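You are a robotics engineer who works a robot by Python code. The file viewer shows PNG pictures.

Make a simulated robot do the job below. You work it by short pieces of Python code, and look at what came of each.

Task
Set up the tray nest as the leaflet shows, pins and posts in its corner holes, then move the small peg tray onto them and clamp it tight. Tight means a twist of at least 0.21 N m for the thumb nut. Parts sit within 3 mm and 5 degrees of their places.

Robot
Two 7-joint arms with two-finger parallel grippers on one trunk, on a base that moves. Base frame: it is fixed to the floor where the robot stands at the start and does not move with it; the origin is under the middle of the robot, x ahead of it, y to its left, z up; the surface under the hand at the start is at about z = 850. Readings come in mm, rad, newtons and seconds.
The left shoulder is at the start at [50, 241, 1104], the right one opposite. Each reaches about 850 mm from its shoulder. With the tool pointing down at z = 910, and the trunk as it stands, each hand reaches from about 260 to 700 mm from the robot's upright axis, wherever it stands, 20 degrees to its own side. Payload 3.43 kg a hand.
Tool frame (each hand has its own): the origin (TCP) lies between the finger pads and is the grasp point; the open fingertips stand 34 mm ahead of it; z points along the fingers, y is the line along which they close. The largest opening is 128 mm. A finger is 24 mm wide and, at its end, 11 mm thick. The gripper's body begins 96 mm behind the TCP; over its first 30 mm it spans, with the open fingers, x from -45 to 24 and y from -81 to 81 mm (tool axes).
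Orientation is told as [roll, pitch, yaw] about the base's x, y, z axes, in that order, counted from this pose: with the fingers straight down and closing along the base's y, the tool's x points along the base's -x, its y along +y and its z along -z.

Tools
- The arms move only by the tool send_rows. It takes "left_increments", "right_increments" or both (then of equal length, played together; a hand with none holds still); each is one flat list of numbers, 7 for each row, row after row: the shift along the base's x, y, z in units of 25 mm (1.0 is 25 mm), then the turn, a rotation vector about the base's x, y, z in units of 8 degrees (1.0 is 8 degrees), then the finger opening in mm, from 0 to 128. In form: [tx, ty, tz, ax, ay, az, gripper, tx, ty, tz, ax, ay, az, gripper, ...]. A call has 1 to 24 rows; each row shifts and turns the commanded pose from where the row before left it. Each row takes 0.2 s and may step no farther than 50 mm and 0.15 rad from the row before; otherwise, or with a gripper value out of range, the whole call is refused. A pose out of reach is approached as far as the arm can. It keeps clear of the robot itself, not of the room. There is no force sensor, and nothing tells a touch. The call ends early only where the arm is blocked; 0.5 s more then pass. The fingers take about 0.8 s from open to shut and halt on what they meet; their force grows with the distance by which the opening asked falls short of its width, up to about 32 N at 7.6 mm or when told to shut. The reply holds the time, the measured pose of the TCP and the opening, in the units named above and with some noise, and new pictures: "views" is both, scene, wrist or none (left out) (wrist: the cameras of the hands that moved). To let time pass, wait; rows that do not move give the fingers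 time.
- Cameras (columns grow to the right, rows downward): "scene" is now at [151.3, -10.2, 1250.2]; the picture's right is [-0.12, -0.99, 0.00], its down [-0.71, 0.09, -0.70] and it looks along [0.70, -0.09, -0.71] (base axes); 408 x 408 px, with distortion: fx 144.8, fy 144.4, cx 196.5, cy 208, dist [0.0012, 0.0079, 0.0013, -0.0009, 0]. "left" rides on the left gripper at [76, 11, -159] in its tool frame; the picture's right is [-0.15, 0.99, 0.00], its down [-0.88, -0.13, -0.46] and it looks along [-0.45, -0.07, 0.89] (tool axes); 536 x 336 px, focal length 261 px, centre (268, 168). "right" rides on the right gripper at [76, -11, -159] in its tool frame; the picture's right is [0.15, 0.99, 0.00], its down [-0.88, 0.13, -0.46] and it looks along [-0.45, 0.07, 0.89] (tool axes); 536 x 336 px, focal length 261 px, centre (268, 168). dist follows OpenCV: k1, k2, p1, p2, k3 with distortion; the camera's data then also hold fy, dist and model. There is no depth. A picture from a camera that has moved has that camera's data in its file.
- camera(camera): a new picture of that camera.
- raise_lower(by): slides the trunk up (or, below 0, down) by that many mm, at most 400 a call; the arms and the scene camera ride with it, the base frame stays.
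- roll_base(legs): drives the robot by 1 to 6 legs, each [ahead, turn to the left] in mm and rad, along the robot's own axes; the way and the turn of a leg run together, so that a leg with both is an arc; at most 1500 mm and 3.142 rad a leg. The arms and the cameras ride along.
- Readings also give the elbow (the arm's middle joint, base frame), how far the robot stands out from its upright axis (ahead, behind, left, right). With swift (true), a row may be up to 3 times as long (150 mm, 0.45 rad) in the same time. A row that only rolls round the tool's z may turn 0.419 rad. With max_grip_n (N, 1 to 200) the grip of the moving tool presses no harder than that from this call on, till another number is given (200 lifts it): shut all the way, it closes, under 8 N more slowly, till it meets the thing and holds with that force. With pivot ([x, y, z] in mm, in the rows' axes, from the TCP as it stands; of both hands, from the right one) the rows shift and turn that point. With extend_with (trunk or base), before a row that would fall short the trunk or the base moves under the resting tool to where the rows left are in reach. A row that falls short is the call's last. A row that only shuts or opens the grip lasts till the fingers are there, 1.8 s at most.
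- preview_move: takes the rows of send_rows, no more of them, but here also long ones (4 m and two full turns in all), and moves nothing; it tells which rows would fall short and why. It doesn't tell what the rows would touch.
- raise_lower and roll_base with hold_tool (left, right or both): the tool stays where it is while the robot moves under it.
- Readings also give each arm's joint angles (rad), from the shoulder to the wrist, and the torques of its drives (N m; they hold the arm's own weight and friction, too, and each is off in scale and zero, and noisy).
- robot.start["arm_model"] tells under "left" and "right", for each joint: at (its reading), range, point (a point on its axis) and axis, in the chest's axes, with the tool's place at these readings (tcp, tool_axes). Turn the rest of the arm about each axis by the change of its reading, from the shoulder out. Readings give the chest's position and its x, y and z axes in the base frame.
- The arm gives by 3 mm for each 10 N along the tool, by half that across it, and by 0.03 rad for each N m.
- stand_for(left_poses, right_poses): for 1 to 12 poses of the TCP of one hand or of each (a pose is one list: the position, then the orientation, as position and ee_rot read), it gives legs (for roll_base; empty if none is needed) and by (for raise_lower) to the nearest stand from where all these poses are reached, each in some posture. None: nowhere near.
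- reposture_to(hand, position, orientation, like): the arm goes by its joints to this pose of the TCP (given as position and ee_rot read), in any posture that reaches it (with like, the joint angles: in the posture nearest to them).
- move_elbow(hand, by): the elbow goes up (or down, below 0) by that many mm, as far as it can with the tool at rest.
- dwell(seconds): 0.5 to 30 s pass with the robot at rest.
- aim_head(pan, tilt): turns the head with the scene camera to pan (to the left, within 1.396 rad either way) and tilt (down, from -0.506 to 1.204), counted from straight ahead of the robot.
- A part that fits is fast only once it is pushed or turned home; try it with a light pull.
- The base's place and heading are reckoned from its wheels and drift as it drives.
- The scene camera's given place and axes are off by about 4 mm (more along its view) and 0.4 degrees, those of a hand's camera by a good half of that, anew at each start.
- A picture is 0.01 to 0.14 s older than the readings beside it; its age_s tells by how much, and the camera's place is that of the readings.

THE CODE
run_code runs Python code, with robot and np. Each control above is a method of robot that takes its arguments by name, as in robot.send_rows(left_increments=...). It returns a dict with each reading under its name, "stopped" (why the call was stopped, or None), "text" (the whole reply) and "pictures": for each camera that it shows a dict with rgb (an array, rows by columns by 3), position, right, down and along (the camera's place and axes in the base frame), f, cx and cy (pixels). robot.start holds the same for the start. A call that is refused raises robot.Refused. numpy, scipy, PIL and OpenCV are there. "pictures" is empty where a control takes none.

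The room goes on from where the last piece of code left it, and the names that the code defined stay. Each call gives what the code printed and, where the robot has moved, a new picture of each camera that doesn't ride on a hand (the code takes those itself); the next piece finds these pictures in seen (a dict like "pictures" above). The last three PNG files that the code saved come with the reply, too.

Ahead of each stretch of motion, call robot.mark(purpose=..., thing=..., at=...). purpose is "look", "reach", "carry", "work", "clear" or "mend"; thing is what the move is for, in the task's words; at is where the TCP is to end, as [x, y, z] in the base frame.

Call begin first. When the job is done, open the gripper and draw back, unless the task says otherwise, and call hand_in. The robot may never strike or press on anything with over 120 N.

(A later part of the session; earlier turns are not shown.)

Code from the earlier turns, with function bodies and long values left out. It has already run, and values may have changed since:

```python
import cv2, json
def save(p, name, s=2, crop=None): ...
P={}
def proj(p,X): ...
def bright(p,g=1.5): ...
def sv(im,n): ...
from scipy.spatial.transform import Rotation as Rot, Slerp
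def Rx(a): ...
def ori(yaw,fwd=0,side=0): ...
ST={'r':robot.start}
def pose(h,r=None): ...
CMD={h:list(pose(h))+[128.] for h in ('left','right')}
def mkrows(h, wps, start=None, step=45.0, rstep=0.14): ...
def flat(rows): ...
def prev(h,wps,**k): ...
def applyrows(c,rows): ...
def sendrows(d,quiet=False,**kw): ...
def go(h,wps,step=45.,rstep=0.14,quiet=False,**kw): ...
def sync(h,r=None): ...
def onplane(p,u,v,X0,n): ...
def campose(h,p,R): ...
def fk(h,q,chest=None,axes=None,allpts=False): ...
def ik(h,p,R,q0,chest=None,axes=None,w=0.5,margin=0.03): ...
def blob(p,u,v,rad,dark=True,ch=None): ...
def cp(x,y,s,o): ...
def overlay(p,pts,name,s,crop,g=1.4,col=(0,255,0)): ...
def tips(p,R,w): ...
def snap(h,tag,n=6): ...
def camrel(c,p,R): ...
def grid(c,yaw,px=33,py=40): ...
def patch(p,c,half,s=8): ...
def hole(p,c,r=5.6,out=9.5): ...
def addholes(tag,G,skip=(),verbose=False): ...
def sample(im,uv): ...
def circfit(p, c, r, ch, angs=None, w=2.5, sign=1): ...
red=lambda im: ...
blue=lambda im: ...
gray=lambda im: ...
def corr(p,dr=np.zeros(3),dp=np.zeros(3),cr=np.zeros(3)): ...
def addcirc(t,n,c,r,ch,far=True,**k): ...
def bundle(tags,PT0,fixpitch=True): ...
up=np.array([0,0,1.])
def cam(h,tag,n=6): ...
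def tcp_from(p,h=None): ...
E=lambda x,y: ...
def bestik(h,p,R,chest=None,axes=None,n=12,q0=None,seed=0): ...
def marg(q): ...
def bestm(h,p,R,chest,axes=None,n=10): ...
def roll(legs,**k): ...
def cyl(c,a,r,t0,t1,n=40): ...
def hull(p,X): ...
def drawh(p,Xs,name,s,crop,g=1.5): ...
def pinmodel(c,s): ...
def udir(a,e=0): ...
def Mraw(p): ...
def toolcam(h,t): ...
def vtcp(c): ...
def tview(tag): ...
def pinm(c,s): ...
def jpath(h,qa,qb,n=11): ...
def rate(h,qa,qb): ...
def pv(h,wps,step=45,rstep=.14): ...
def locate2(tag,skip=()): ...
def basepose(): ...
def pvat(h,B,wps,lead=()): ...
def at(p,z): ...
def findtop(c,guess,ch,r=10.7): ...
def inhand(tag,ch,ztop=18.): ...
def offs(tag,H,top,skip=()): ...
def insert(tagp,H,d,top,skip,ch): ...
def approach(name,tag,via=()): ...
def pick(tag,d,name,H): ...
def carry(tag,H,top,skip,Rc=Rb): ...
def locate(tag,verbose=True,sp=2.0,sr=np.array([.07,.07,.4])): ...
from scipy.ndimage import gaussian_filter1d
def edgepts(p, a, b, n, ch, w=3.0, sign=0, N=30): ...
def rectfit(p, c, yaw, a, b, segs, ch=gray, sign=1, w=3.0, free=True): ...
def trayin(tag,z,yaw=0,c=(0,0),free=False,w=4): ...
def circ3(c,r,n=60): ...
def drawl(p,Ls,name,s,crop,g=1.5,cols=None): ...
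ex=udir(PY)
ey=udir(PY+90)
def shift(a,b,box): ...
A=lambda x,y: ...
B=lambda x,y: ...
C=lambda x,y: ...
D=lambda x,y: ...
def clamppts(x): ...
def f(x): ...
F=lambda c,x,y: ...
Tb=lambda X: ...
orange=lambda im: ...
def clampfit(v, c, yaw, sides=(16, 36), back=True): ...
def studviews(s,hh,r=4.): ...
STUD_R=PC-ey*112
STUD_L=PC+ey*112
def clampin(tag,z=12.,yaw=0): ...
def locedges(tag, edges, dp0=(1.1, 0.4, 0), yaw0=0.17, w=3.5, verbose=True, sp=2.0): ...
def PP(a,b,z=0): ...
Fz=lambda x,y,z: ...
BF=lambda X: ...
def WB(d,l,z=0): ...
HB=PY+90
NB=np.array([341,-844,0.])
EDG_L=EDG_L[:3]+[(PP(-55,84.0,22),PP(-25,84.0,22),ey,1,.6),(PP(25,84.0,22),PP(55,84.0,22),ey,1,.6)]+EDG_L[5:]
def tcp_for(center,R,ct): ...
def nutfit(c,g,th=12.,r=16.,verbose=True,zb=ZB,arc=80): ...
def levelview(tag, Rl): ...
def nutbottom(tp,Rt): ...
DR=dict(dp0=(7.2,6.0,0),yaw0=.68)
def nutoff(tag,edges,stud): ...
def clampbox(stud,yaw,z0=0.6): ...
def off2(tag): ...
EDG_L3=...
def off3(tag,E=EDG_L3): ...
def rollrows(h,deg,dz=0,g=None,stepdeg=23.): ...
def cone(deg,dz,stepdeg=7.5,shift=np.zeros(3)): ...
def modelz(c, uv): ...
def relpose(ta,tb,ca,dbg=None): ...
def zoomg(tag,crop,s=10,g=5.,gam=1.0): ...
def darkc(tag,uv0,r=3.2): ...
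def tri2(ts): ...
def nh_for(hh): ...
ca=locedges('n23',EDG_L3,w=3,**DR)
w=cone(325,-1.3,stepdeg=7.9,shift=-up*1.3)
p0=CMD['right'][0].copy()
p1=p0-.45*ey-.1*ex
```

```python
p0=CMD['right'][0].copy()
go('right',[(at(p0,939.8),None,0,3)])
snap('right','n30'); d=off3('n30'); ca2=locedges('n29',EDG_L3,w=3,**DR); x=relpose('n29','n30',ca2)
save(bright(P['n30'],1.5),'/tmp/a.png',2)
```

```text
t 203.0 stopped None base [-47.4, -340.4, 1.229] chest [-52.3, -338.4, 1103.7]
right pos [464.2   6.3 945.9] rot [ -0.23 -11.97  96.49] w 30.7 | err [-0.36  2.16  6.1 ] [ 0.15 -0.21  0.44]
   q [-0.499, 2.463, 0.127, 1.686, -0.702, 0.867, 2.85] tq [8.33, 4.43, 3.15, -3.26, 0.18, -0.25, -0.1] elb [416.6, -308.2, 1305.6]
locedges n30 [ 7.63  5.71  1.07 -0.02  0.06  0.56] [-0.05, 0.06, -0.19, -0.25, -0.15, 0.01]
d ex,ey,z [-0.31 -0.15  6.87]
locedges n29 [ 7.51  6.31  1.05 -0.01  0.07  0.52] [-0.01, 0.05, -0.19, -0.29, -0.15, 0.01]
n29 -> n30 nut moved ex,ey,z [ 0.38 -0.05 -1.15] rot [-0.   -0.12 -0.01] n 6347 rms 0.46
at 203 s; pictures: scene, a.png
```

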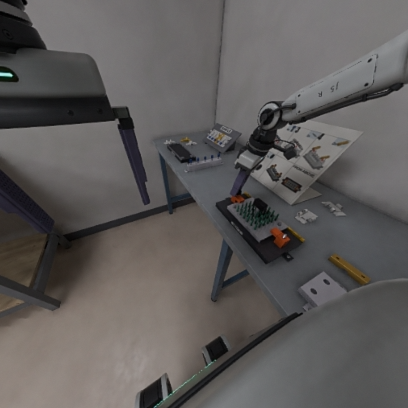

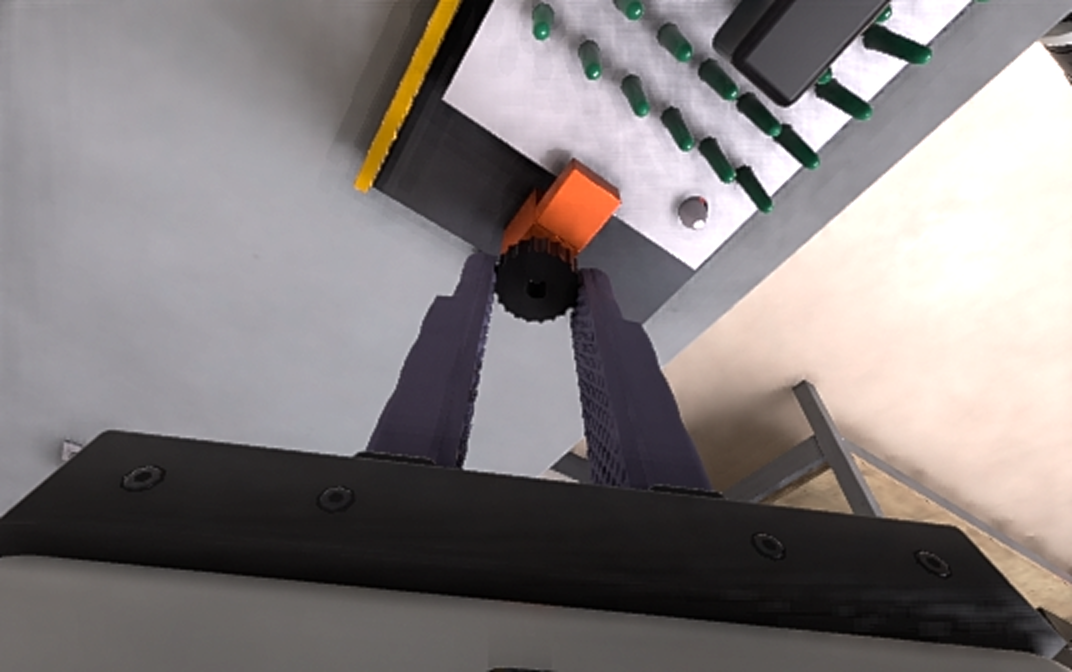

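```python
SLc=np.array([464.5,2.8,0.])
p0,R0_,g=CMD['right']
tgt=at(SLc,944.5)
robot.mark(purpose='reach',thing='left thumb nut: new grip for the next turn',at=list(map(float,tgt)))
rows=[[0,0,2/25,0,0,0,0],[0,0,0,0,0,0,46]]
st=applyrows(CMD['right'],rows)
r2,e=mkrows('right',[(tgt,ori(102),46)],start=st); rows+=r2
deg=-(360+71-102); n=14; rows+=[[0,0,0,0,0,-deg/n/8,46]]*n
print(len(rows),robot.preview_move(right_increments=flat(rows))['text'][:400])
sendrows({'right':rows})
snap('right','n31'); save(bright(P['n31'],1.5),'/tmp/a.png',2)
c=locedges('n31',EDG_L,w=3,**DR); tp,Rt=vtcp(c); print(tp,STUD_L,[(STUD_L-tp)@ex,(STUD_L-tp)@ey])
```

```text
18 every row is in reach
t 207.4 stopped None base [-47.4, -340.4, 1.229] chest [-52.1, -338.2, 1103.3]
right pos [463.2   3.6 947.6] rot [-0.06 -0.11 71.16] w 45.6 | err [-1.3  0.8  3.1] [ 0.09 -0.09  0.16]
   q [-0.918, 2.21, 0.869, 1.518, -1.19, 1.449, -2.723] tq [11.61, 3.87, 4.87, -2.71, 0.05, 0.07, -0.13] elb [474.1, -297.1, 1213.7]
locedges n31 [6.39 5.64 0.56 0.   0.01 0.61] [-0.03, -0.08, 0.05, -0.05, -0.06, 0.0, -0.17]
[470.49   9.76 951.12] [471.11  10.52 872.86] [np.float64(0.347487546889687), np.float64(0.9147316442927029)]
at 207 s; pictures: scene, a.png
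```

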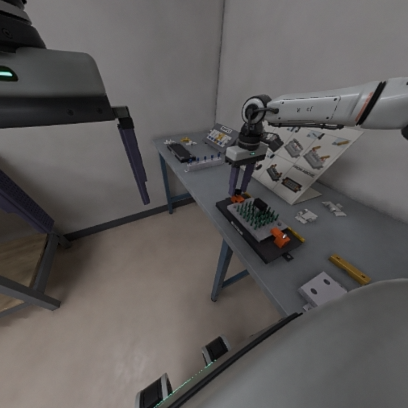

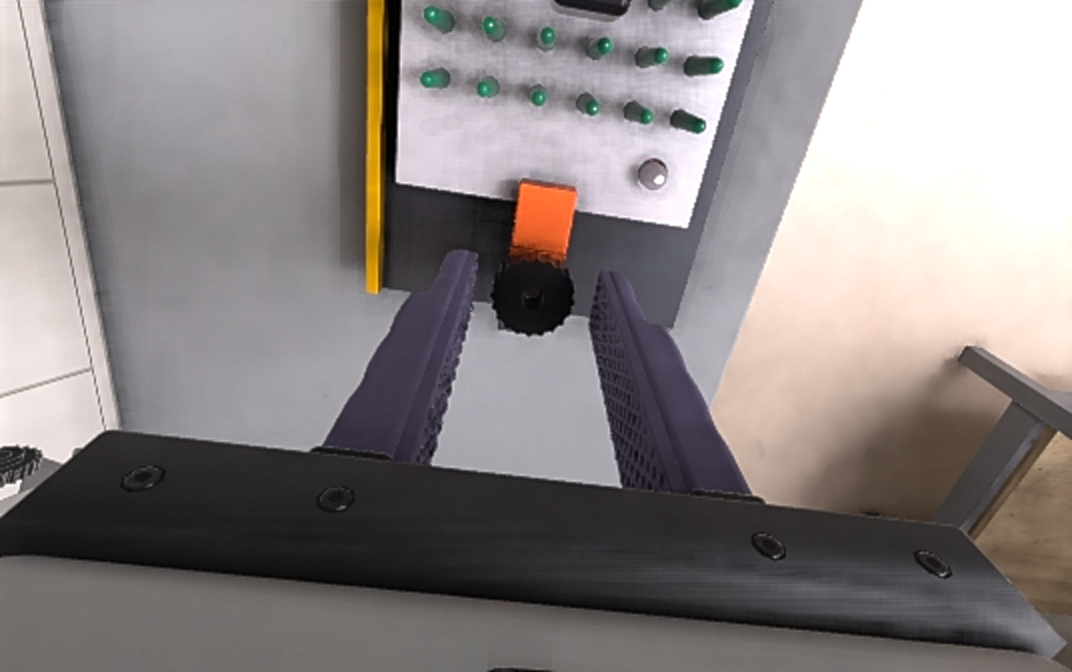

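```python
hl=circfit(c,at(STUD_L,927.3),15.3,gray,np.arange(0,360,4),sign=-1,w=2.5); print(hl,(hl[0]-STUD_L)@ex,(hl[0]-STUD_L)@ey)
CMD['right'][0]=CMD['right'][0]+up*3.0   # my bookkeeping: the arm stands 3 mm higher than my tally
p0=CMD['right'][0].copy()
robot.mark(purpose='work',thing='screw the thumb nut down the left stud',at=list(map(float,p0-up*6.2)))
rows=[[0,0,-2.5/25,0,0,0,46],[0,0,0,0,0,0,0],[0,0,-2.5/25,0,0,0,0]]+rollrows('right',322,-1.2,0)
try:
    sendrows({'right':rows},max_grip_n=12)
except robot.Refused as e: print('refused',e)
snap('right','n32'); save(bright(P['n32'],1.5),'/tmp/a.png',2)
c=locedges('n32',EDG_L3,w=3,**DR); tp,Rt=vtcp(c); print(tp,CMD['right'][0],[(STUD_L-tp)@ex,(STUD_L-tp)@ey])
```

```text
(array([471.38,   9.59, 927.3 ]), np.float64(15.65), 0.41) 0.5552009432804643 -0.79177020184414
t 212.9 stopped None base [-47.4, -340.3, 1.229] chest [-53.7, -337.6, 1105.9]
right pos [464.5   4.2 944.5] rot [ -0.29  -0.06 109.03] w 29.3 | err [0.  1.4 3.2] [ 0.15 -0.25  0.03]
   q [-0.689, 2.433, 0.386, 1.524, -0.866, 1.189, 2.752] tq [10.29, 3.96, 3.14, -3.13, 0.43, -0.04, -0.05] elb [432.1, -278.4, 1277.9]
locedges n32 [ 7.2   5.43  0.08 -0.02  0.    0.59] [0.17, 0.05, -0.03, -0.1, -0.32, -0.02]
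[471.47   9.55 946.63] [464.5   2.8 941.3] [np.float64(-0.6524599873467832), np.float64(0.8000260128475519)]
at 213 s; pictures: scene, a.png
```

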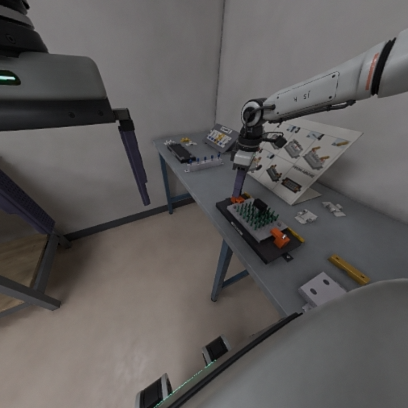

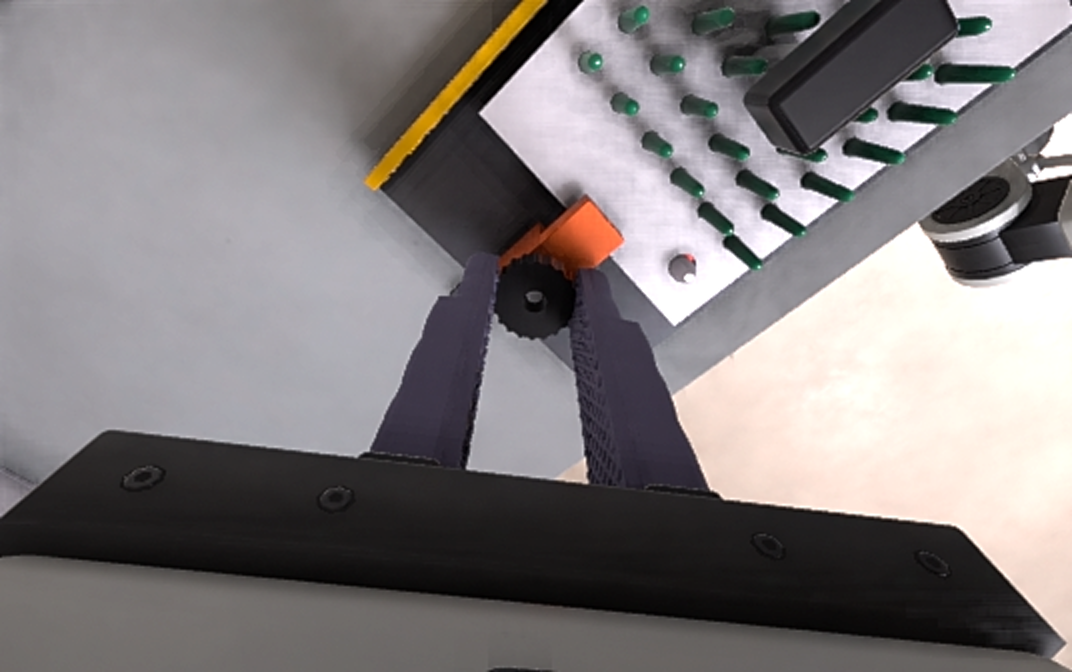

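```python
cr=(240,120,296,176)
sv(np.hstack([zoomg(t,cr,s=9,g=3.5) for t in ('n30','n31','n32')]),'/tmp/z.png')
def nuttop(c,stud,z0=926):
    # height at which the nut's top face (far rim + bore) is centred on the stud's axis
    a0=np.degrees(np.arctan2(stud[1]-c['position'][1],stud[0]-c['position'][0]))
    hl=circfit(c,at(stud,z0),4.3,gray,a0+np.arange(-100,101,4),sign=-1,w=1.5)
    f_=udir(a0); off=(hl[0]-stud)@f_; k=np.hypot(*(stud-c['position'])[:2])/(c['position'][2]-z0)
    return round(z0+off/k,2),hl[1:]
c31=locedges('n31',EDG_L,w=3,**DR); print(nuttop(c31,STUD_L),nuttop(c,STUD_L))
```

```text
locedges n31 [6.39 5.64 0.56 0.   0.01 0.61] [-0.03, -0.08, 0.05, -0.05, -0.06, 0.0, -0.17]
(np.float64(929.67), (np.float64(3.07), 0.08)) (np.float64(926.05), (np.float64(3.47), 0.1))
at 213 s; pictures: z.png
```

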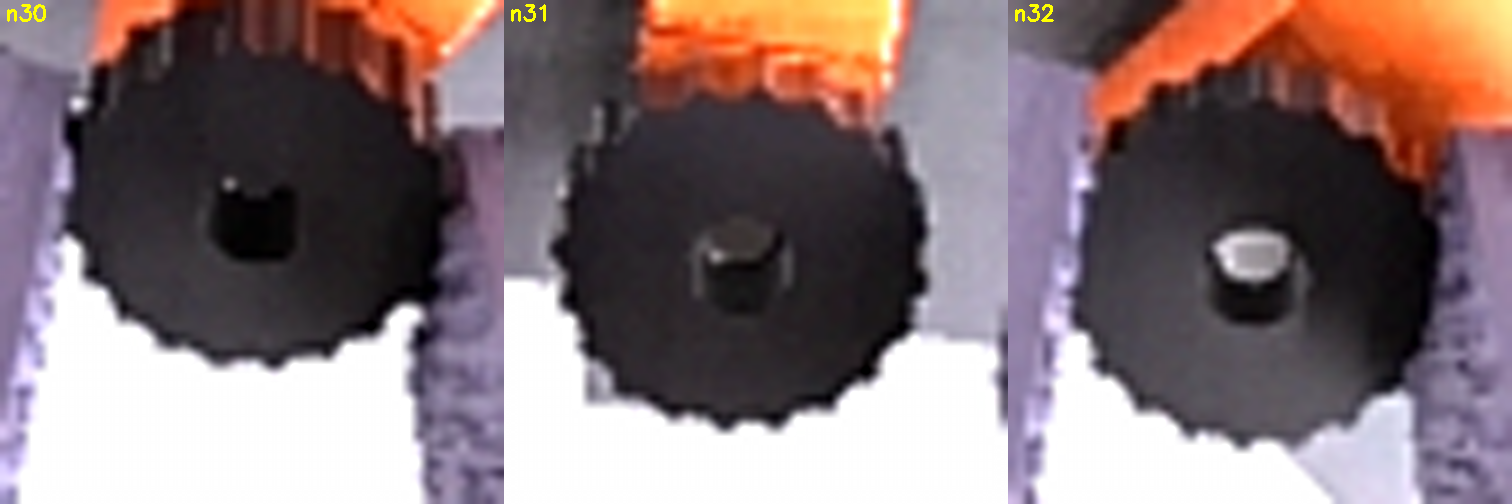

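```python
def tq7(n=1):
    return ST['r']['right_joint torques'][6]
def stroke(back,fwd,dz_back,dz_fwd,N,thing,og=42):
    p0=CMD['right'][0].copy()
    robot.mark(purpose='work',thing=thing,at=list(map(float,p0+up*(dz_back+dz_fwd))))
    rows=[[0,0,0,0,0,0,og]]+rollrows('right',-back,dz_back,og)+[[0,0,0,0,0,0,0]]+rollrows('right',fwd,dz_fwd,0)
    return sendrows({'right':rows[:len(rows)-len(rollrows('right',fwd))]},quiet=True,max_grip_n=N),sendrows({'right':rollrows('right',fwd,dz_fwd,0)})
r1,r2=stroke(322,322,1.5,-1.8,8,'screw the thumb nut down the left stud')
print('at grip',r1['right_width'],r1['right_joint torques'],r1['right_position'])
snap('right','n33'); save(bright(P['n33'],1.5),'/tmp/a.png',2)
c=locedges('n33',EDG_L3,w=3,**DR); tp,Rt=vtcp(c); print(tp,CMD['right'][0],[(STUD_L-tp)@ex,(STUD_L-tp)@ey])
sv(np.hstack([zoomg(t,cr,s=9,g=3.5) for t in ('n32','n33')]),'/tmp/z.png')
print(robot.camera(camera='right').keys())
```

```text
t 221.2 stopped None base [-47.4, -340.3, 1.229] chest [-52.6, -336.2, 1104.5]
right pos [465.6   3.6 942.4] rot [ -0.29  -0.11 109.03] w 29.4 | err [1.1 0.8 1.4] [ 0.2  -0.23  0.03]
   q [-0.7, 2.407, 0.422, 1.531, -0.906, 1.203, 2.775] tq [11.07, 4.22, 3.7, -2.81, 0.64, 0.44, -0.03] elb [437.9, -283.7, 1270.6]
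at grip 30.2 [11.75, 3.39, 4.93, -2.48, 0.22, -0.02, -0.09] [465.3, 4.5, 941.8]
locedges n33 [ 7.14  5.82 -0.04 -0.01 -0.    0.62] [0.1, 0.0, -0.07, -0.06, -0.2, 0.01]
[471.47   9.6  944.79] [464.5   2.8 941. ] [np.float64(-0.6350408655770308), np.float64(0.752762910525161)]
dict_keys(['stopped', 'text', 'taken', 'pictures'])
at 221 s; pictures: scene, a.png, z.png
```

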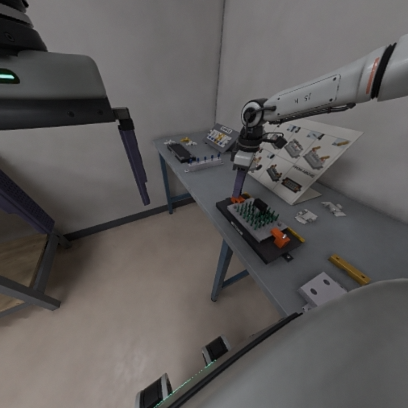

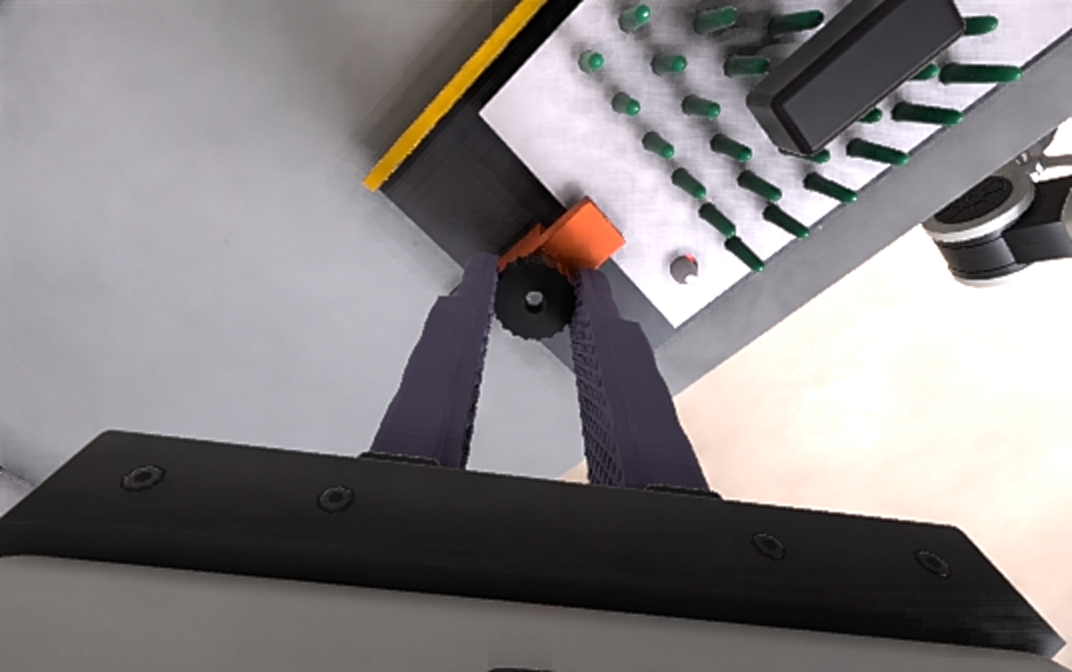

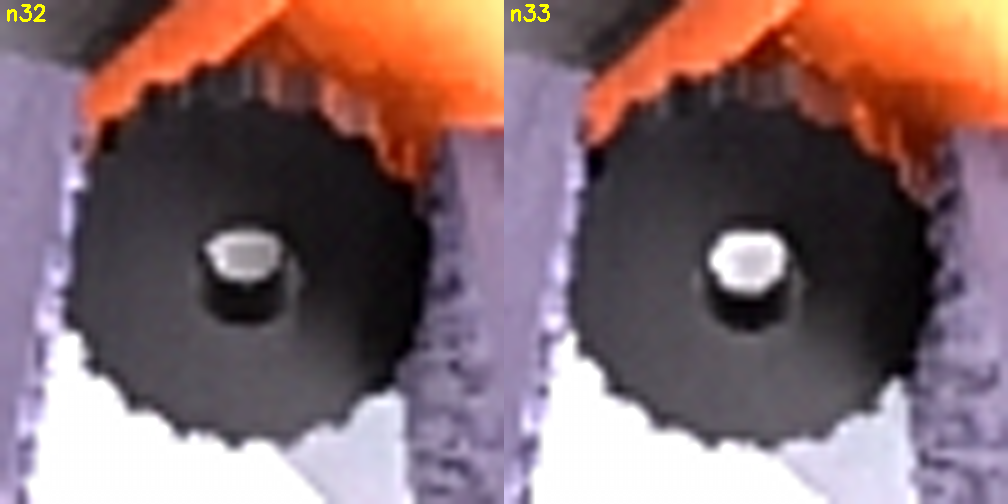

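```python
def regrip(back,dz,N,thing,og=42):
    p0=CMD['right'][0].copy()
    robot.mark(purpose='work',thing=thing,at=list(map(float,p0+up*dz)))
    rows=[[0,0,0,0,0,0,og]]+rollrows('right',-back,dz,og)+[[0,0,0,0,0,0,0]]
    r=sendrows({'right':rows},quiet=True,max_grip_n=N); print('grip',r['right_width'],'tq7',tq7(),'q7',r['right_joint angles'][6],r['stopped']); return r
def turn_(deg,pitch=2.0,**kw):
    r=sendrows({'right':rollrows('right',deg,-pitch*deg/360,0)},quiet=True,**kw)
    e=np.degrees(Rot.from_matrix(pose('right')[1]@CMD['right'][1].T).as_rotvec())
    print('turn',deg,'tq7',tq7(),'w',r['right_width'],'q7',r['right_joint angles'][6],'lag',np.round(e[2],2),'z',r['right_position'][2],r['stopped']); return r
regrip(322,0,8,'tighten the left thumb nut')
tot=0
for deg in (138,46,46,46,46):
    turn_(deg); tot+=deg
    if tq7()>0.08: break
print(tot)
snap('right','n34'); save(bright(P['n34'],1.5),'/tmp/a.png',2)
sv(np.hstack([zoomg(t,cr,s=9,g=3.5) for t in ('n33','n34')]),'/tmp/z.png')
```

```text
grip 30.4 tq7 -0.12 q7 -2.73 None
turn 138 tq7 -0.09 w 29.4 q7 -0.372 lag -0.09 z 941.1 None
turn 46 tq7 -0.09 w 29.4 q7 0.387 lag -0.27 z 940.9 None
turn 46 tq7 -0.07 w 28.9 q7 1.19 lag -0.05 z 939.4 None
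turn 46 tq7 -0.08 w 29.2 q7 1.997 lag -0.19 z 939.2 None
turn 46 tq7 -0.05 w 29.2 q7 2.761 lag 0.03 z 938.9 None
322
at 232 s; pictures: scene, a.png, z.png
```

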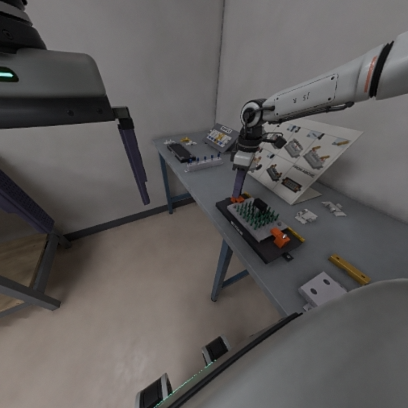

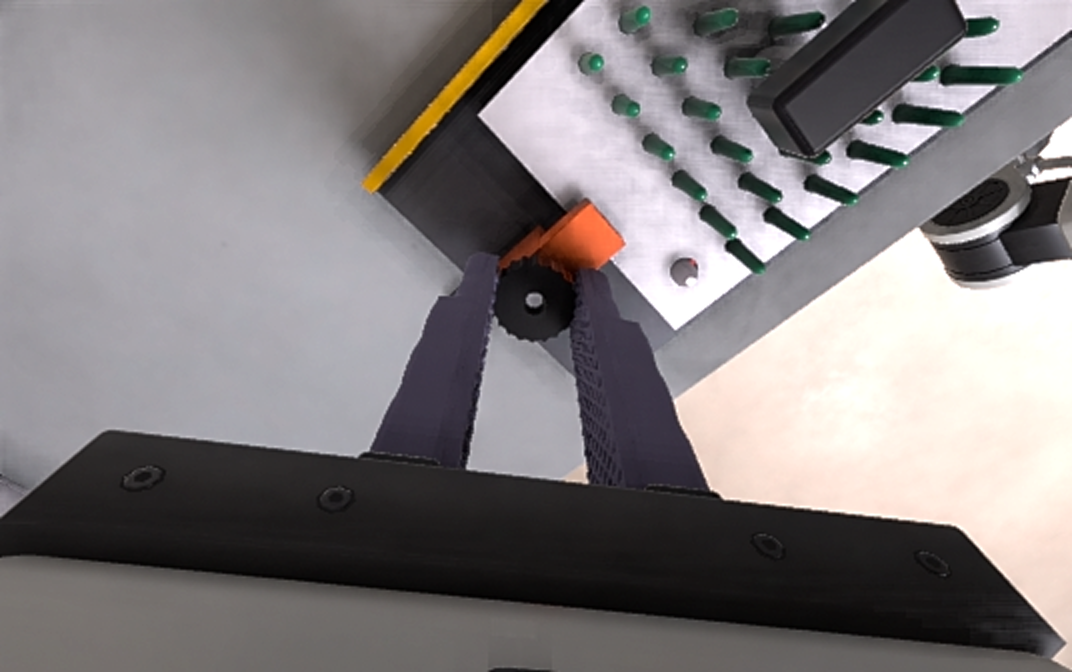

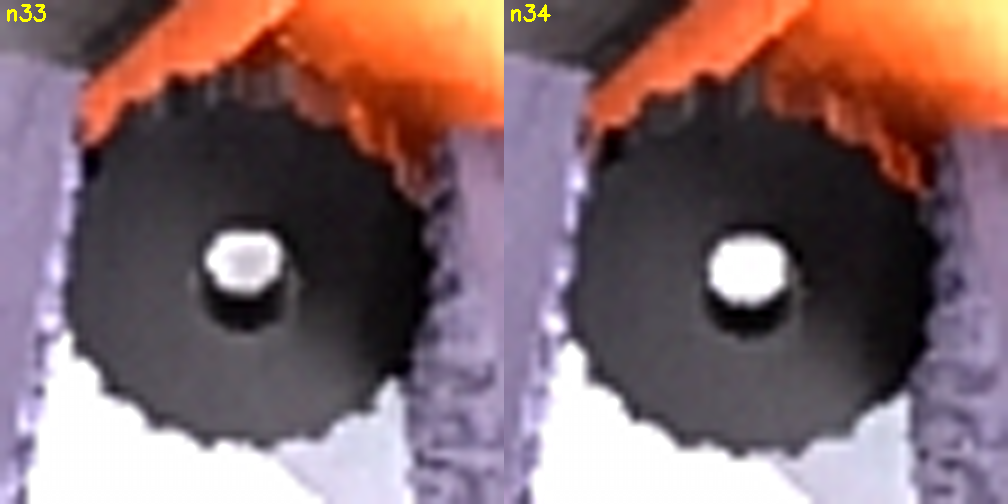

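```python
from scipy.ndimage import map_coordinates
def prof(tag,c,stud):
    # brightness along the line through the stud's axis, away from the camera, in the plane of the stud's top
    a0=np.degrees(np.arctan2(stud[1]-c['position'][1],stud[0]-c['position'][0])); f_=udir(a0); l_=udir(a0+90)
    s=np.arange(-10,26,.1); g=P[tag]['rgb'].astype(float).mean(2); out=[]
    for o in (-1,0,1):
        uv=proj(c,at(stud,917.86)+np.outer(s,f_)+o*l_); out.append(map_coordinates(g,[uv[:,1],uv[:,0]],order=3))
    k=np.hypot(*(stud-c['position'])[:2])/(c['position'][2]-920)
    return s,np.mean(out,0),k
def nutz(tag,E,stud):
    c=locedges(tag,E,w=3,verbose=False,**DR); s,g,k=prof(tag,c,stud); dg=gaussian_filter1d(g,3,order=1)
    m=(s>0)&(s<5); e1=s[m][dg[m].argmin()]; m=(s>e1+1.2)&(s<11); e2=s[m][dg[m].argmax()]
    a0=np.degrees(np.arctan2(stud[1]-c['position'][1],stud[0]-c['position'][0]))
    o=circfit(c,at(stud,924),15.3,gray,a0+np.arange(-50,51,1),sign=-1,w=2.5); far=(o[0]-stud)@udir(a0)+o[1]
    print(tag,'stud far edge',round(e1,2),'bore far',round(e2,2),'gap/k',round((e2-e1)/k,2),'outer far',round(far,2),'k',round(k,3),'vtcp z',vtcp(c)[0][2].round(2))
    return c
for t,E in (('n31',EDG_L),('n32',EDG_L3),('n33',EDG_L3),('n34',EDG_L3)): c=nutz(t,E,STUD_L)
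c32=locedges('n32',EDG_L3,w=3,verbose=False,**DR)
relpose('n32','n33',c32); relpose('n32','n34',c32); print(CMD['right'][0])
```

```text
n31 stud far edge 3.0 bore far 8.3 gap/k 12.85 outer far 16.66 k 0.412 vtcp z 951.12
n32 stud far edge 2.7 bore far 6.9 gap/k 9.96 outer far 15.52 k 0.422 vtcp z 946.63
n33 stud far edge 3.0 bore far 6.9 gap/k 9.13 outer far 14.96 k 0.427 vtcp z 944.79
n34 stud far edge 2.9 bore far 6.2 gap/k 7.73 outer far 14.64 k 0.427 vtcp z 943.27
n32 -> n33 nut moved ex,ey,z [-0.03  0.07 -1.76] rot [ 0.11 -0.07  0.01] n 7435 rms 0.51
n32 -> n34 nut moved ex,ey,z [ 0.19 -0.32 -3.28] rot [-0.23  0.    0.03] n 7435 rms 0.98
[464.5    2.8  939.21]
at 232 s; pictures: none, as the robot has not moved
```

```python
regrip(322,1.2,8,'tighten the left thumb nut')
tot=0
for deg in (92,69,69,46,46):
    turn_(deg,1.25); tot+=deg
    if tq7()>0.05: break
print(tot)
snap('right','n35'); save(bright(P['n35'],1.5),'/tmp/a.png',2)
sv(np.hstack([zoomg(t,cr,s=9,g=3.5) for t in ('n34','n35')]),'/tmp/z.png')
```

```text
grip 30.2 tq7 -0.07 q7 -2.728 None
turn 92 tq7 -0.1 w 29.2 q7 -1.152 lag -0.08 z 942.1 None
turn 69 tq7 -0.03 w 29.2 q7 0.002 lag -0.24 z 941.1 None
turn 69 tq7 -0.05 w 29.2 q7 1.185 lag 0.0 z 941.2 None
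turn 46 tq7 -0.06 w 29.2 q7 1.991 lag -0.19 z 942.0 None
turn 46 tq7 -0.06 w 29.2 q7 2.758 lag 0.03 z 941.7 None
322
at 242 s; pictures: scene, a.png, z.png
```

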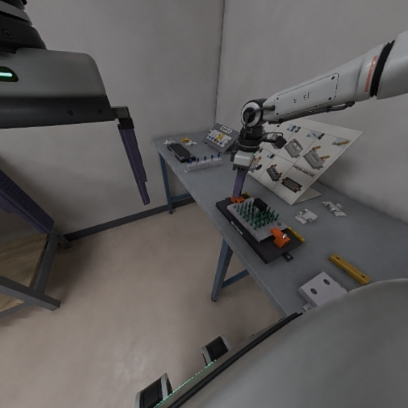

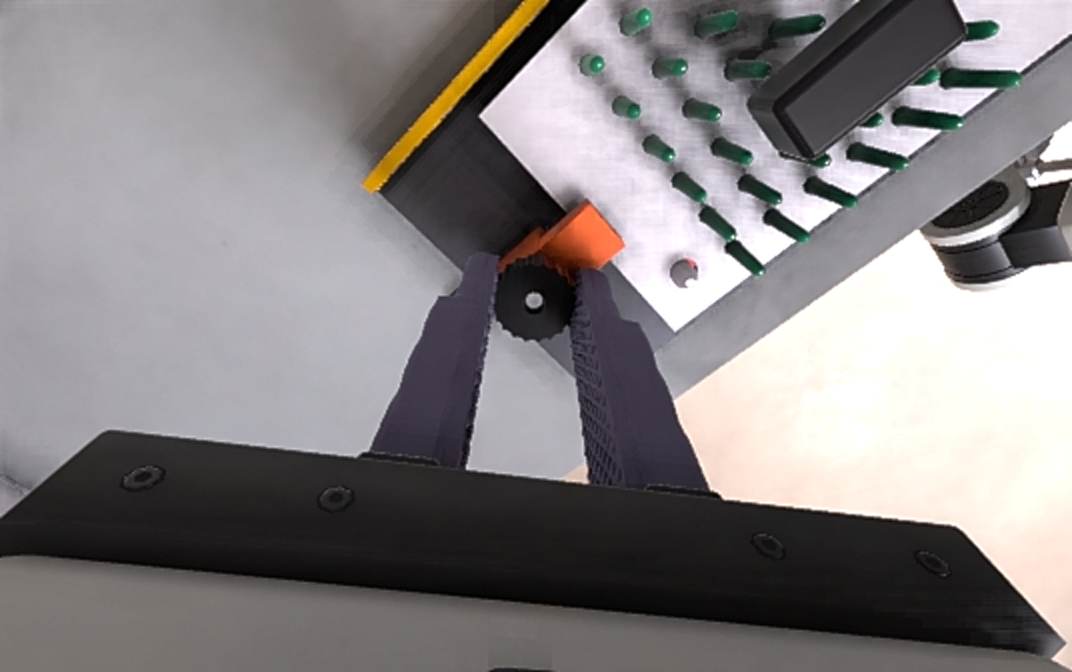

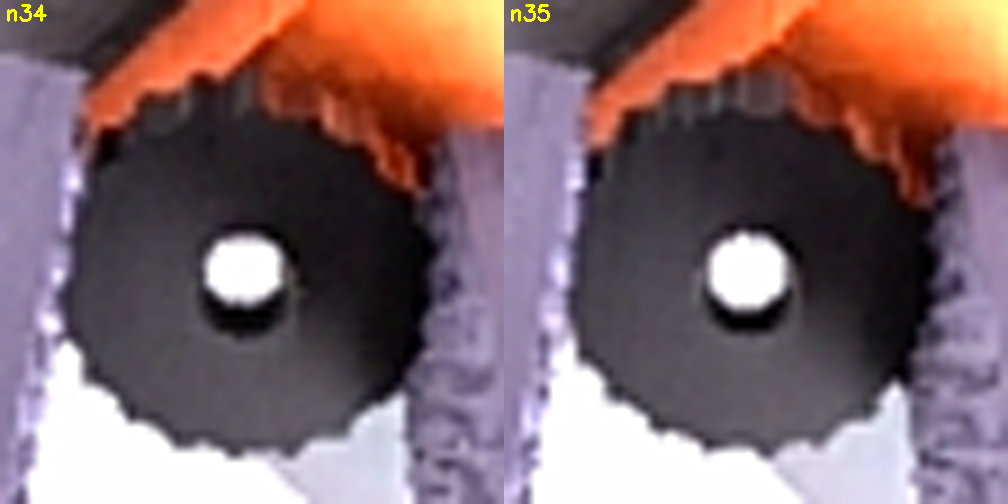

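```python
c=nutz('n35',EDG_L3,STUD_L); relpose('n32','n35',c32)
regrip(322,1.0,8,'tighten the left thumb nut')
tot=0
for deg in (69,69,69,69,46):
    turn_(deg,1.25); tot+=deg
    if tq7()>0.05: break
print(tot)
snap('right','n36'); save(bright(P['n36'],1.5),'/tmp/a.png',2)
sv(np.hstack([zoomg(t,cr,s=9,g=2.5) for t in ('n35','n36')]),'/tmp/z.png')
```

```text
n35 stud far edge 3.1 bore far 5.5 gap/k 5.61 outer far 13.86 k 0.428 vtcp z 943.42
n32 -> n35 nut moved ex,ey,z [ 0.46 -0.6  -2.93] rot [-0.13 -0.08  0.29] n 7435 rms 0.97
grip 30.2 tq7 -0.1 q7 -2.721 None
turn 69 tq7 -0.06 w 29.7 q7 -1.534 lag -0.34 z 941.0 None
turn 69 tq7 -0.11 w 29.7 q7 -0.38 lag 0.02 z 940.7 None
turn 69 tq7 -0.03 w 30.6 q7 0.763 lag 0.44 z 940.5 None
turn 69 tq7 -0.1 w 30.5 q7 1.979 lag -0.19 z 941.2 None
turn 46 tq7 -0.04 w 30.5 q7 2.756 lag 0.21 z 941.1 None
322
at 253 s; pictures: scene, a.png, z.png
```

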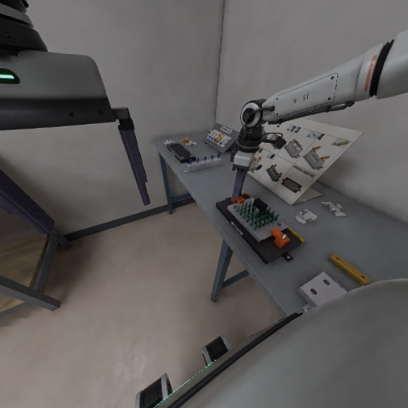

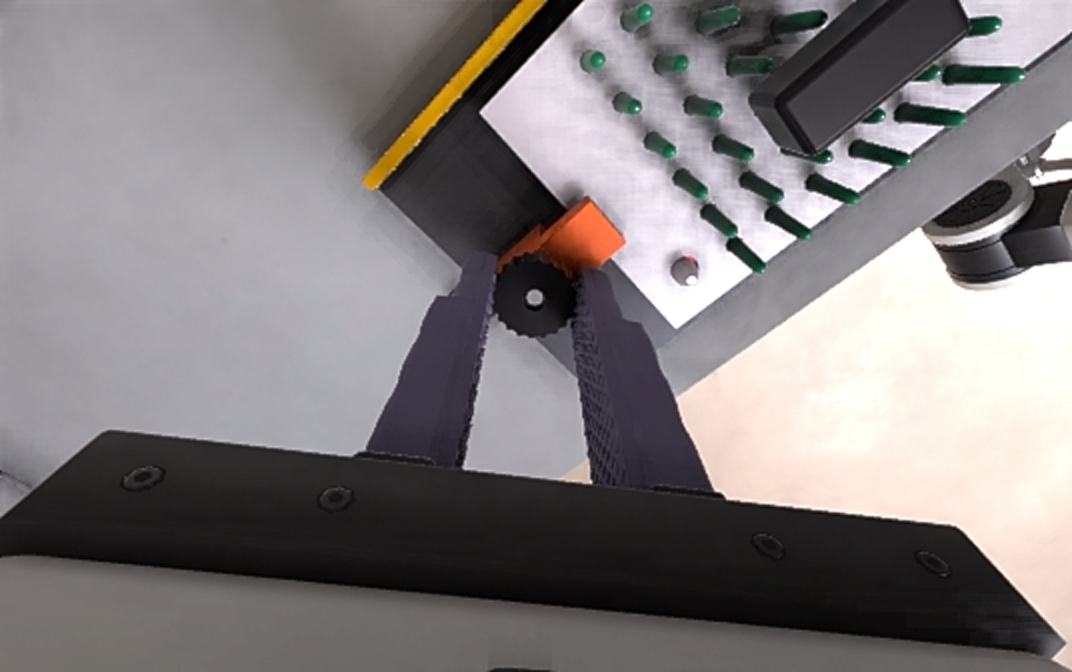

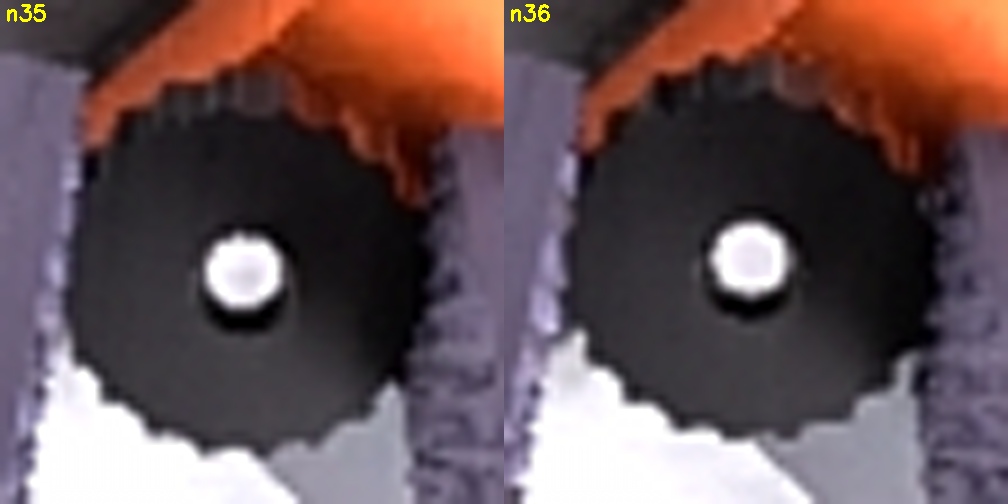

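```python
c=nutz('n36',EDG_L3,STUD_L); relpose('n32','n36',c32)
ims=[]
for t in ('n32','n33','n34','n35','n36'):
    c=locedges(t,EDG_L3,w=3,verbose=False,**DR); s,g,k=prof(t,c,STUD_L)
    # rectified view in the plane of the stud's top
    a=np.arange(-22,22,.125); G_=at(STUD_L,917.86)+a[None,:,None]*ex+a[:,None,None]*ey
    uv=proj(c,G_.reshape(-1,3)).reshape(len(a),len(a),2).astype(np.float32)
    im=cv2.remap(P[t]['rgb'],uv[...,0],uv[...,1],cv2.INTER_CUBIC); ims.append(np.clip(im*2.5,0,255).astype(np.uint8))
sv(np.hstack(ims),'/tmp/z.png')
print(ST['r']['text'])
```

```text
n36 stud far edge 2.9 bore far 5.4 gap/k 5.91 outer far 13.81 k 0.423 vtcp z 943.34
n32 -> n36 nut moved ex,ey,z [-0.16  0.31 -3.18] rot [-0.03 -0.13  0.24] n 7435 rms 0.98
t: 253.1
left_position: [42.6, 22.0, 1119.2]
left_ee_rot: [-0.002, 0.0, 1.237]
left_width: 127.7
left_joint angles: [1.939, 0.241, -1.189, 1.576, -1.171, 2.009, -1.642]
left_joint torques: [12.43, 2.02, 5.53, -1.32, -0.02, 0.26, 0.06]
left_elbow: [-221.9, 76.5, 1220.8]
right_position: [464.1, 3.6, 941.1]
right_ee_rot: [-0.007, 0.002, 1.906]
right_width: 30.5
right_joint angles: [-0.695, 2.431, 0.391, 1.527, -0.876, 1.185, 2.756]
right_joint torques: [11.43, 4.15, 3.55, -2.74, 0.51, 0.39, -0.04]
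right_elbow: [430.0, -276.8, 1276.2]
right joints allow a turn about the tool's z of: [0.349, -5.934]
trunk travel left (down, up): [-275.0, 126.0]
robot x, y, heading: [-47.4, -340.3, 1.229]
stands out: [553.0, 280.0, 362.0, 507.0]
chest position: [-52.0, -337.4, 1104.4]
chest axes: [[0.3316, 0.9434, -0.0002], [-0.9434, 0.3316, 0.0001], [0.0002, 0.0002, 1.0]]
head pan, tilt: [-0.45, 0.749]
at 253 s; pictures: z.png
```

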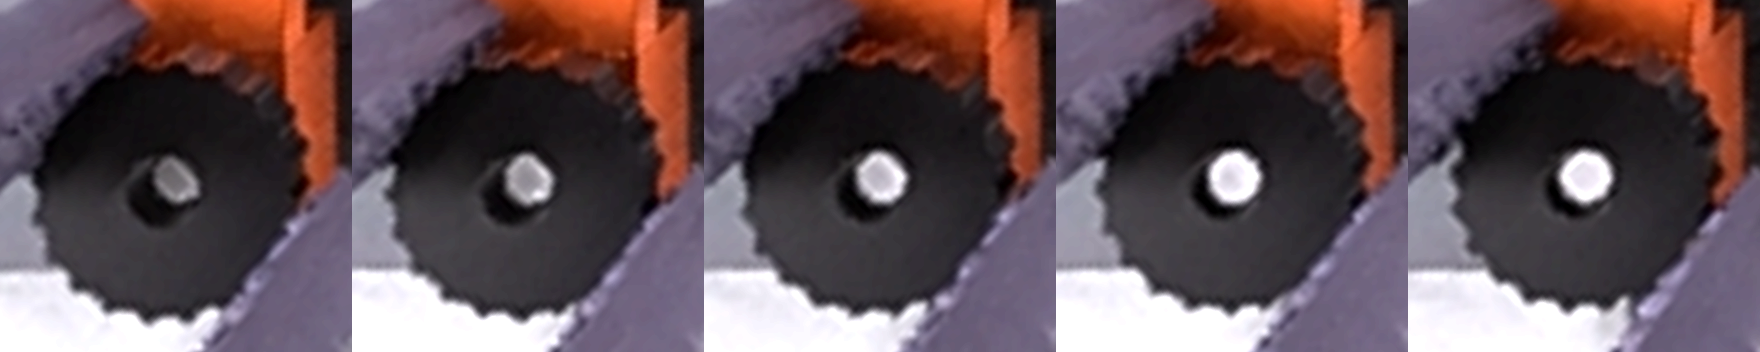

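```python
def ribphase(tag,c,stud,z=921.5,N=None):
    a0=np.degrees(np.arctan2(stud[1]-c['position'][1],stud[0]-c['position'][0]))
    o=circfit(c,at(stud,z),15.3,gray,a0+np.arange(-55,56,1),sign=-1,w=2.5)
    an=np.radians(a0+np.arange(-55,55.1,.5)); g=P[tag]['rgb'].astype(float).mean(2)
    uv=proj(c,o[0]+(o[1]+.1)*np.stack([np.cos(an),np.sin(an),0*an],1)); v=map_coordinates(g,[uv[:,1],uv[:,0]],order=3)
    v=v/gaussian_filter1d(v,18)-1; wn=np.hanning(len(v))
    if N is None: return [(n,round(abs((v*wn*np.exp(-1j*n*an)).mean()),3)) for n in range(14,30)]
    F=(v*wn*np.exp(-1j*N*an)).mean(); return round(-np.degrees(np.angle(F))/N,2),round(abs(F),3)
print(ribphase('n36',c,STUD_L))
robot.mark(purpose='work',thing='tighten the left thumb nut',at=list(map(float,CMD['right'][0])))
r=sendrows({'right':[[0,0,0,0,0,0,0]]},quiet=True,max_grip_n=18); print(r['right_width'],tq7())
for i in range(3):
    turn_(4,0); snap('right',f'n37{i}',4)
    if tq7()>0.25: break
```

```text
[(14, np.float64(0.025)), (15, np.float64(0.011)), (16, np.float64(0.023)), (17, np.float64(0.049)), (18, np.float64(0.071)), (19, np.float64(0.083)), (20, np.float64(0.081)), (21, np.float64(0.069)), (22, np.float64(0.049)), (23, np.float64(0.03)), (24, np.float64(0.021)), (25, np.float64(0.021)), (26, np.float64(0.022)), (27, np.float64(0.02)), (28, np.float64(0.017)), (29, np.float64(0.014))]
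30.2 -0.16
turn 4 tq7 -0.05 w 29.8 q7 2.813 lag 0.25 z 940.4 None
turn 4 tq7 -0.1 w 29.1 q7 2.878 lag 0.01 z 940.4 None
turn 4 tq7 0.13 w 29.1 q7 2.932 lag 0.69 z 940.4 None
at 256 s; pictures: scene
```

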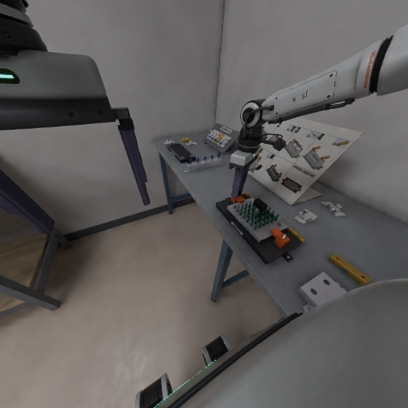

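```python
turn_(3,0); snap('right','n38',4)
for t in ('n36','n370','n371','n372','n38'):
    c=locedges(t,EDG_L3,w=3,verbose=False,**DR); tp,Rt=vtcp(c); print(t,ribphase(t,c,STUD_L,N=20),'tool yaw',round(np.degrees(np.arctan2(-Rt[1,0],-Rt[0,0])),2))
```

```text
turn 3 tq7 0.2 w 29.1 q7 2.976 lag 1.0 z 940.4 None
n36 (np.float64(-5.25), np.float64(0.081)) tool yaw 109.87
n370 (np.float64(-4.4), np.float64(0.113)) tool yaw 105.97
n371 (np.float64(-4.0), np.float64(0.12)) tool yaw 101.65
n372 (np.float64(-4.7), np.float64(0.132)) tool yaw 98.26
n38 (np.float64(-6.43), np.float64(0.141)) tool yaw 95.69
at 256 s; pictures: scene
```

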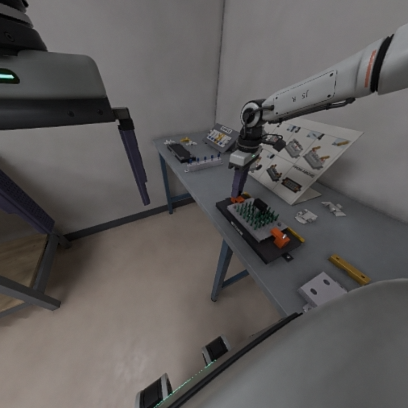

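```python
print([l for l in ST['r']['text'].split('\n') if 'allow' in l])
turn_(3,0); snap('right','n39',6)
for t in ('n39',):
    c=locedges(t,EDG_L3,w=3,verbose=False,**DR); tp,Rt=vtcp(c); print(t,ribphase(t,c,STUD_L,N=20),'tool yaw',round(np.degrees(np.arctan2(-Rt[1,0],-Rt[0,0])),2))
print([l for l in ST['r']['text'].split('\n') if 'allow' in l or 'right_joint' in l])
save(bright(P['n39'],1.5),'/tmp/a.png',2)
```

```text
["right joints allow a turn about the tool's z of: [0.0, -6.109]"]
turn 3 tq7 0.18 w 29.1 q7 3.002 lag 1.13 z 940.3 None
n39 (np.float64(8.7), np.float64(0.13)) tool yaw 92.66
['right_joint angles: [-0.661, 2.492, 0.3, 1.527, -0.782, 1.134, 3.002]', 'right_joint torques: [11.75, 3.91, 3.21, -3.18, 0.79, 0.26, 0.18]', "right joints allow a turn about the tool's z of: [0.0, -6.109]"]
at 257 s; pictures: scene, a.png
```

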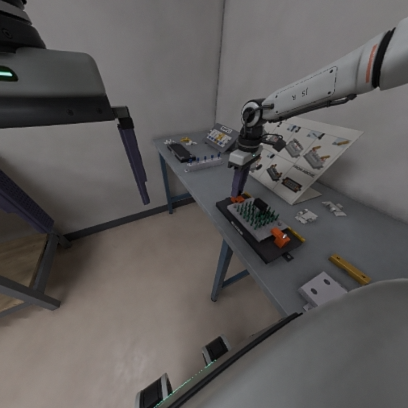

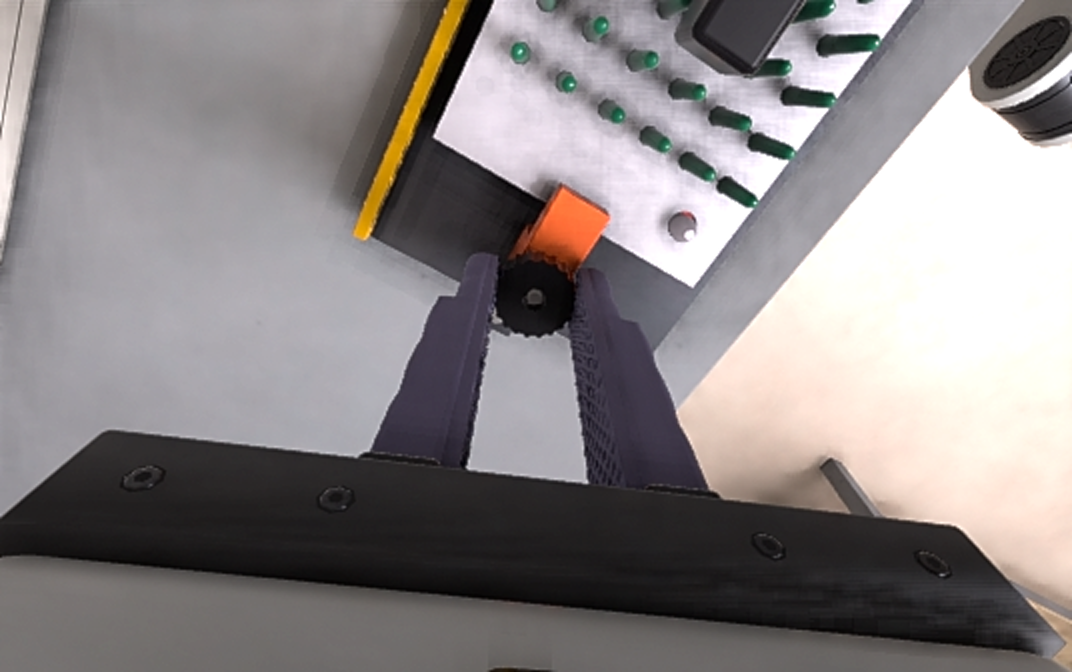

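```python
regrip(73,0,24,'tighten the left thumb nut',og=38)
tot=0
for deg in (6,6,6,6,6,6,6,6):
    turn_(deg,0); tot+=deg
    if tq7()>0.29: break
snap('right','n40',6); save(bright(P['n40'],1.5),'/tmp/a.png',2); print(tot)
```

```text
grip 31.0 tq7 -0.09 q7 1.855 None
turn 6 tq7 0.06 w 31.1 q7 1.948 lag 0.59 z 940.6 None
turn 6 tq7 0.03 w 30.7 q7 2.056 lag 0.64 z 940.6 None
turn 6 tq7 -0.03 w 30.4 q7 2.157 lag 0.33 z 940.5 None
turn 6 tq7 -0.06 w 29.2 q7 2.26 lag -0.03 z 940.5 None
turn 6 tq7 0.26 w 29.0 q7 2.339 lag 1.22 z 940.5 None
turn 6 tq7 0.33 w 29.1 q7 2.433 lag 1.37 z 939.1 None
36
at 263 s; pictures: scene, a.png
```

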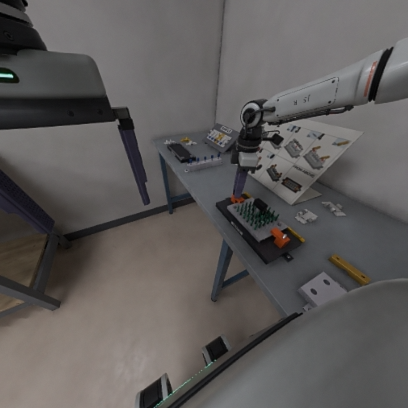

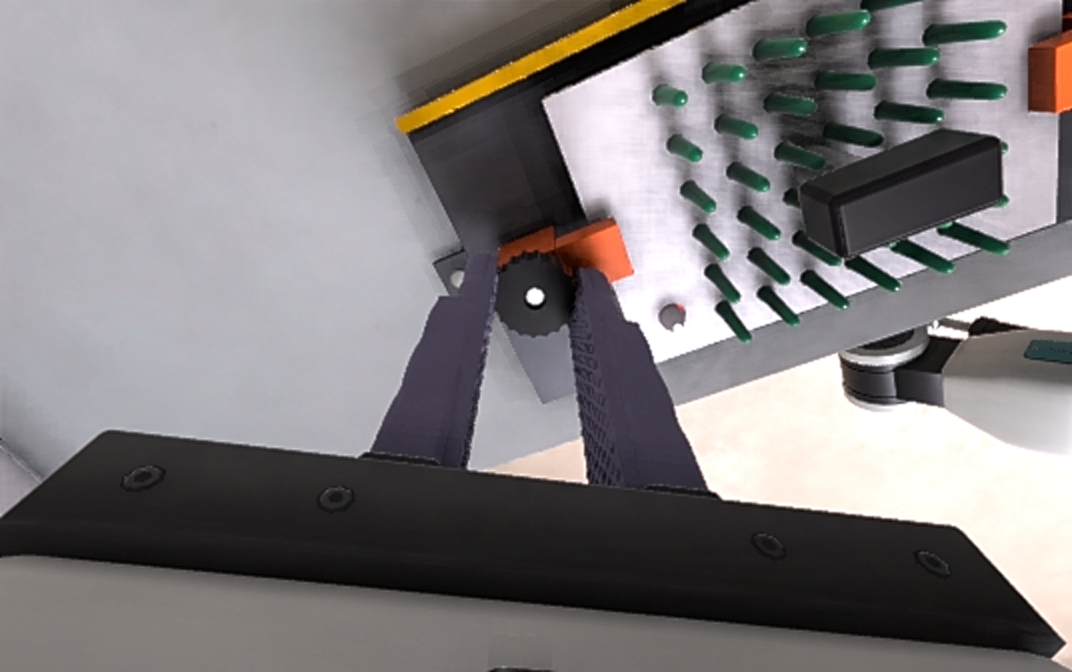

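```python
c=locedges('n40',EDG_L3,w=3,**DR); print(ribphase('n40',c,STUD_L,N=20))
drawl(c,clampbox(STUD_L,HB+180),'/tmp/a.png',7,(225,90,345,180),g=1.5)
c=locedges('n39',EDG_L3,w=3,**DR)
drawl(c,clampbox(STUD_L,HB+180),'/tmp/b.png',7,(225,80,345,170),g=1.5)
# nut B and reach
print(basepose() if callable(basepose) else basepose)
print(DR, NB, BF(NB), BF(STUD_R))
```

```text
locedges n40 [ 6.26  5.12  0.02 -0.01  0.01  0.55] [0.01, 0.04, -0.03, -0.03, -0.13, -0.11]
(np.float64(0.81), np.float64(0.071))
locedges n39 [ 6.49  4.58  0.74 -0.01  0.03  0.5 ] [-0.05, 0.05, -0.09, -0.2, -0.14, -0.11]
(array([ -52.9, -337.4]), np.float64(70.64100582430528))
{'dp0': (7.2, 6.0, 0), 'yaw0': 0.68} [ 341. -844.    0.] [ 592.88 -690.74] [443.03 -63.46]
at 263 s; pictures: a.png, b.png
```

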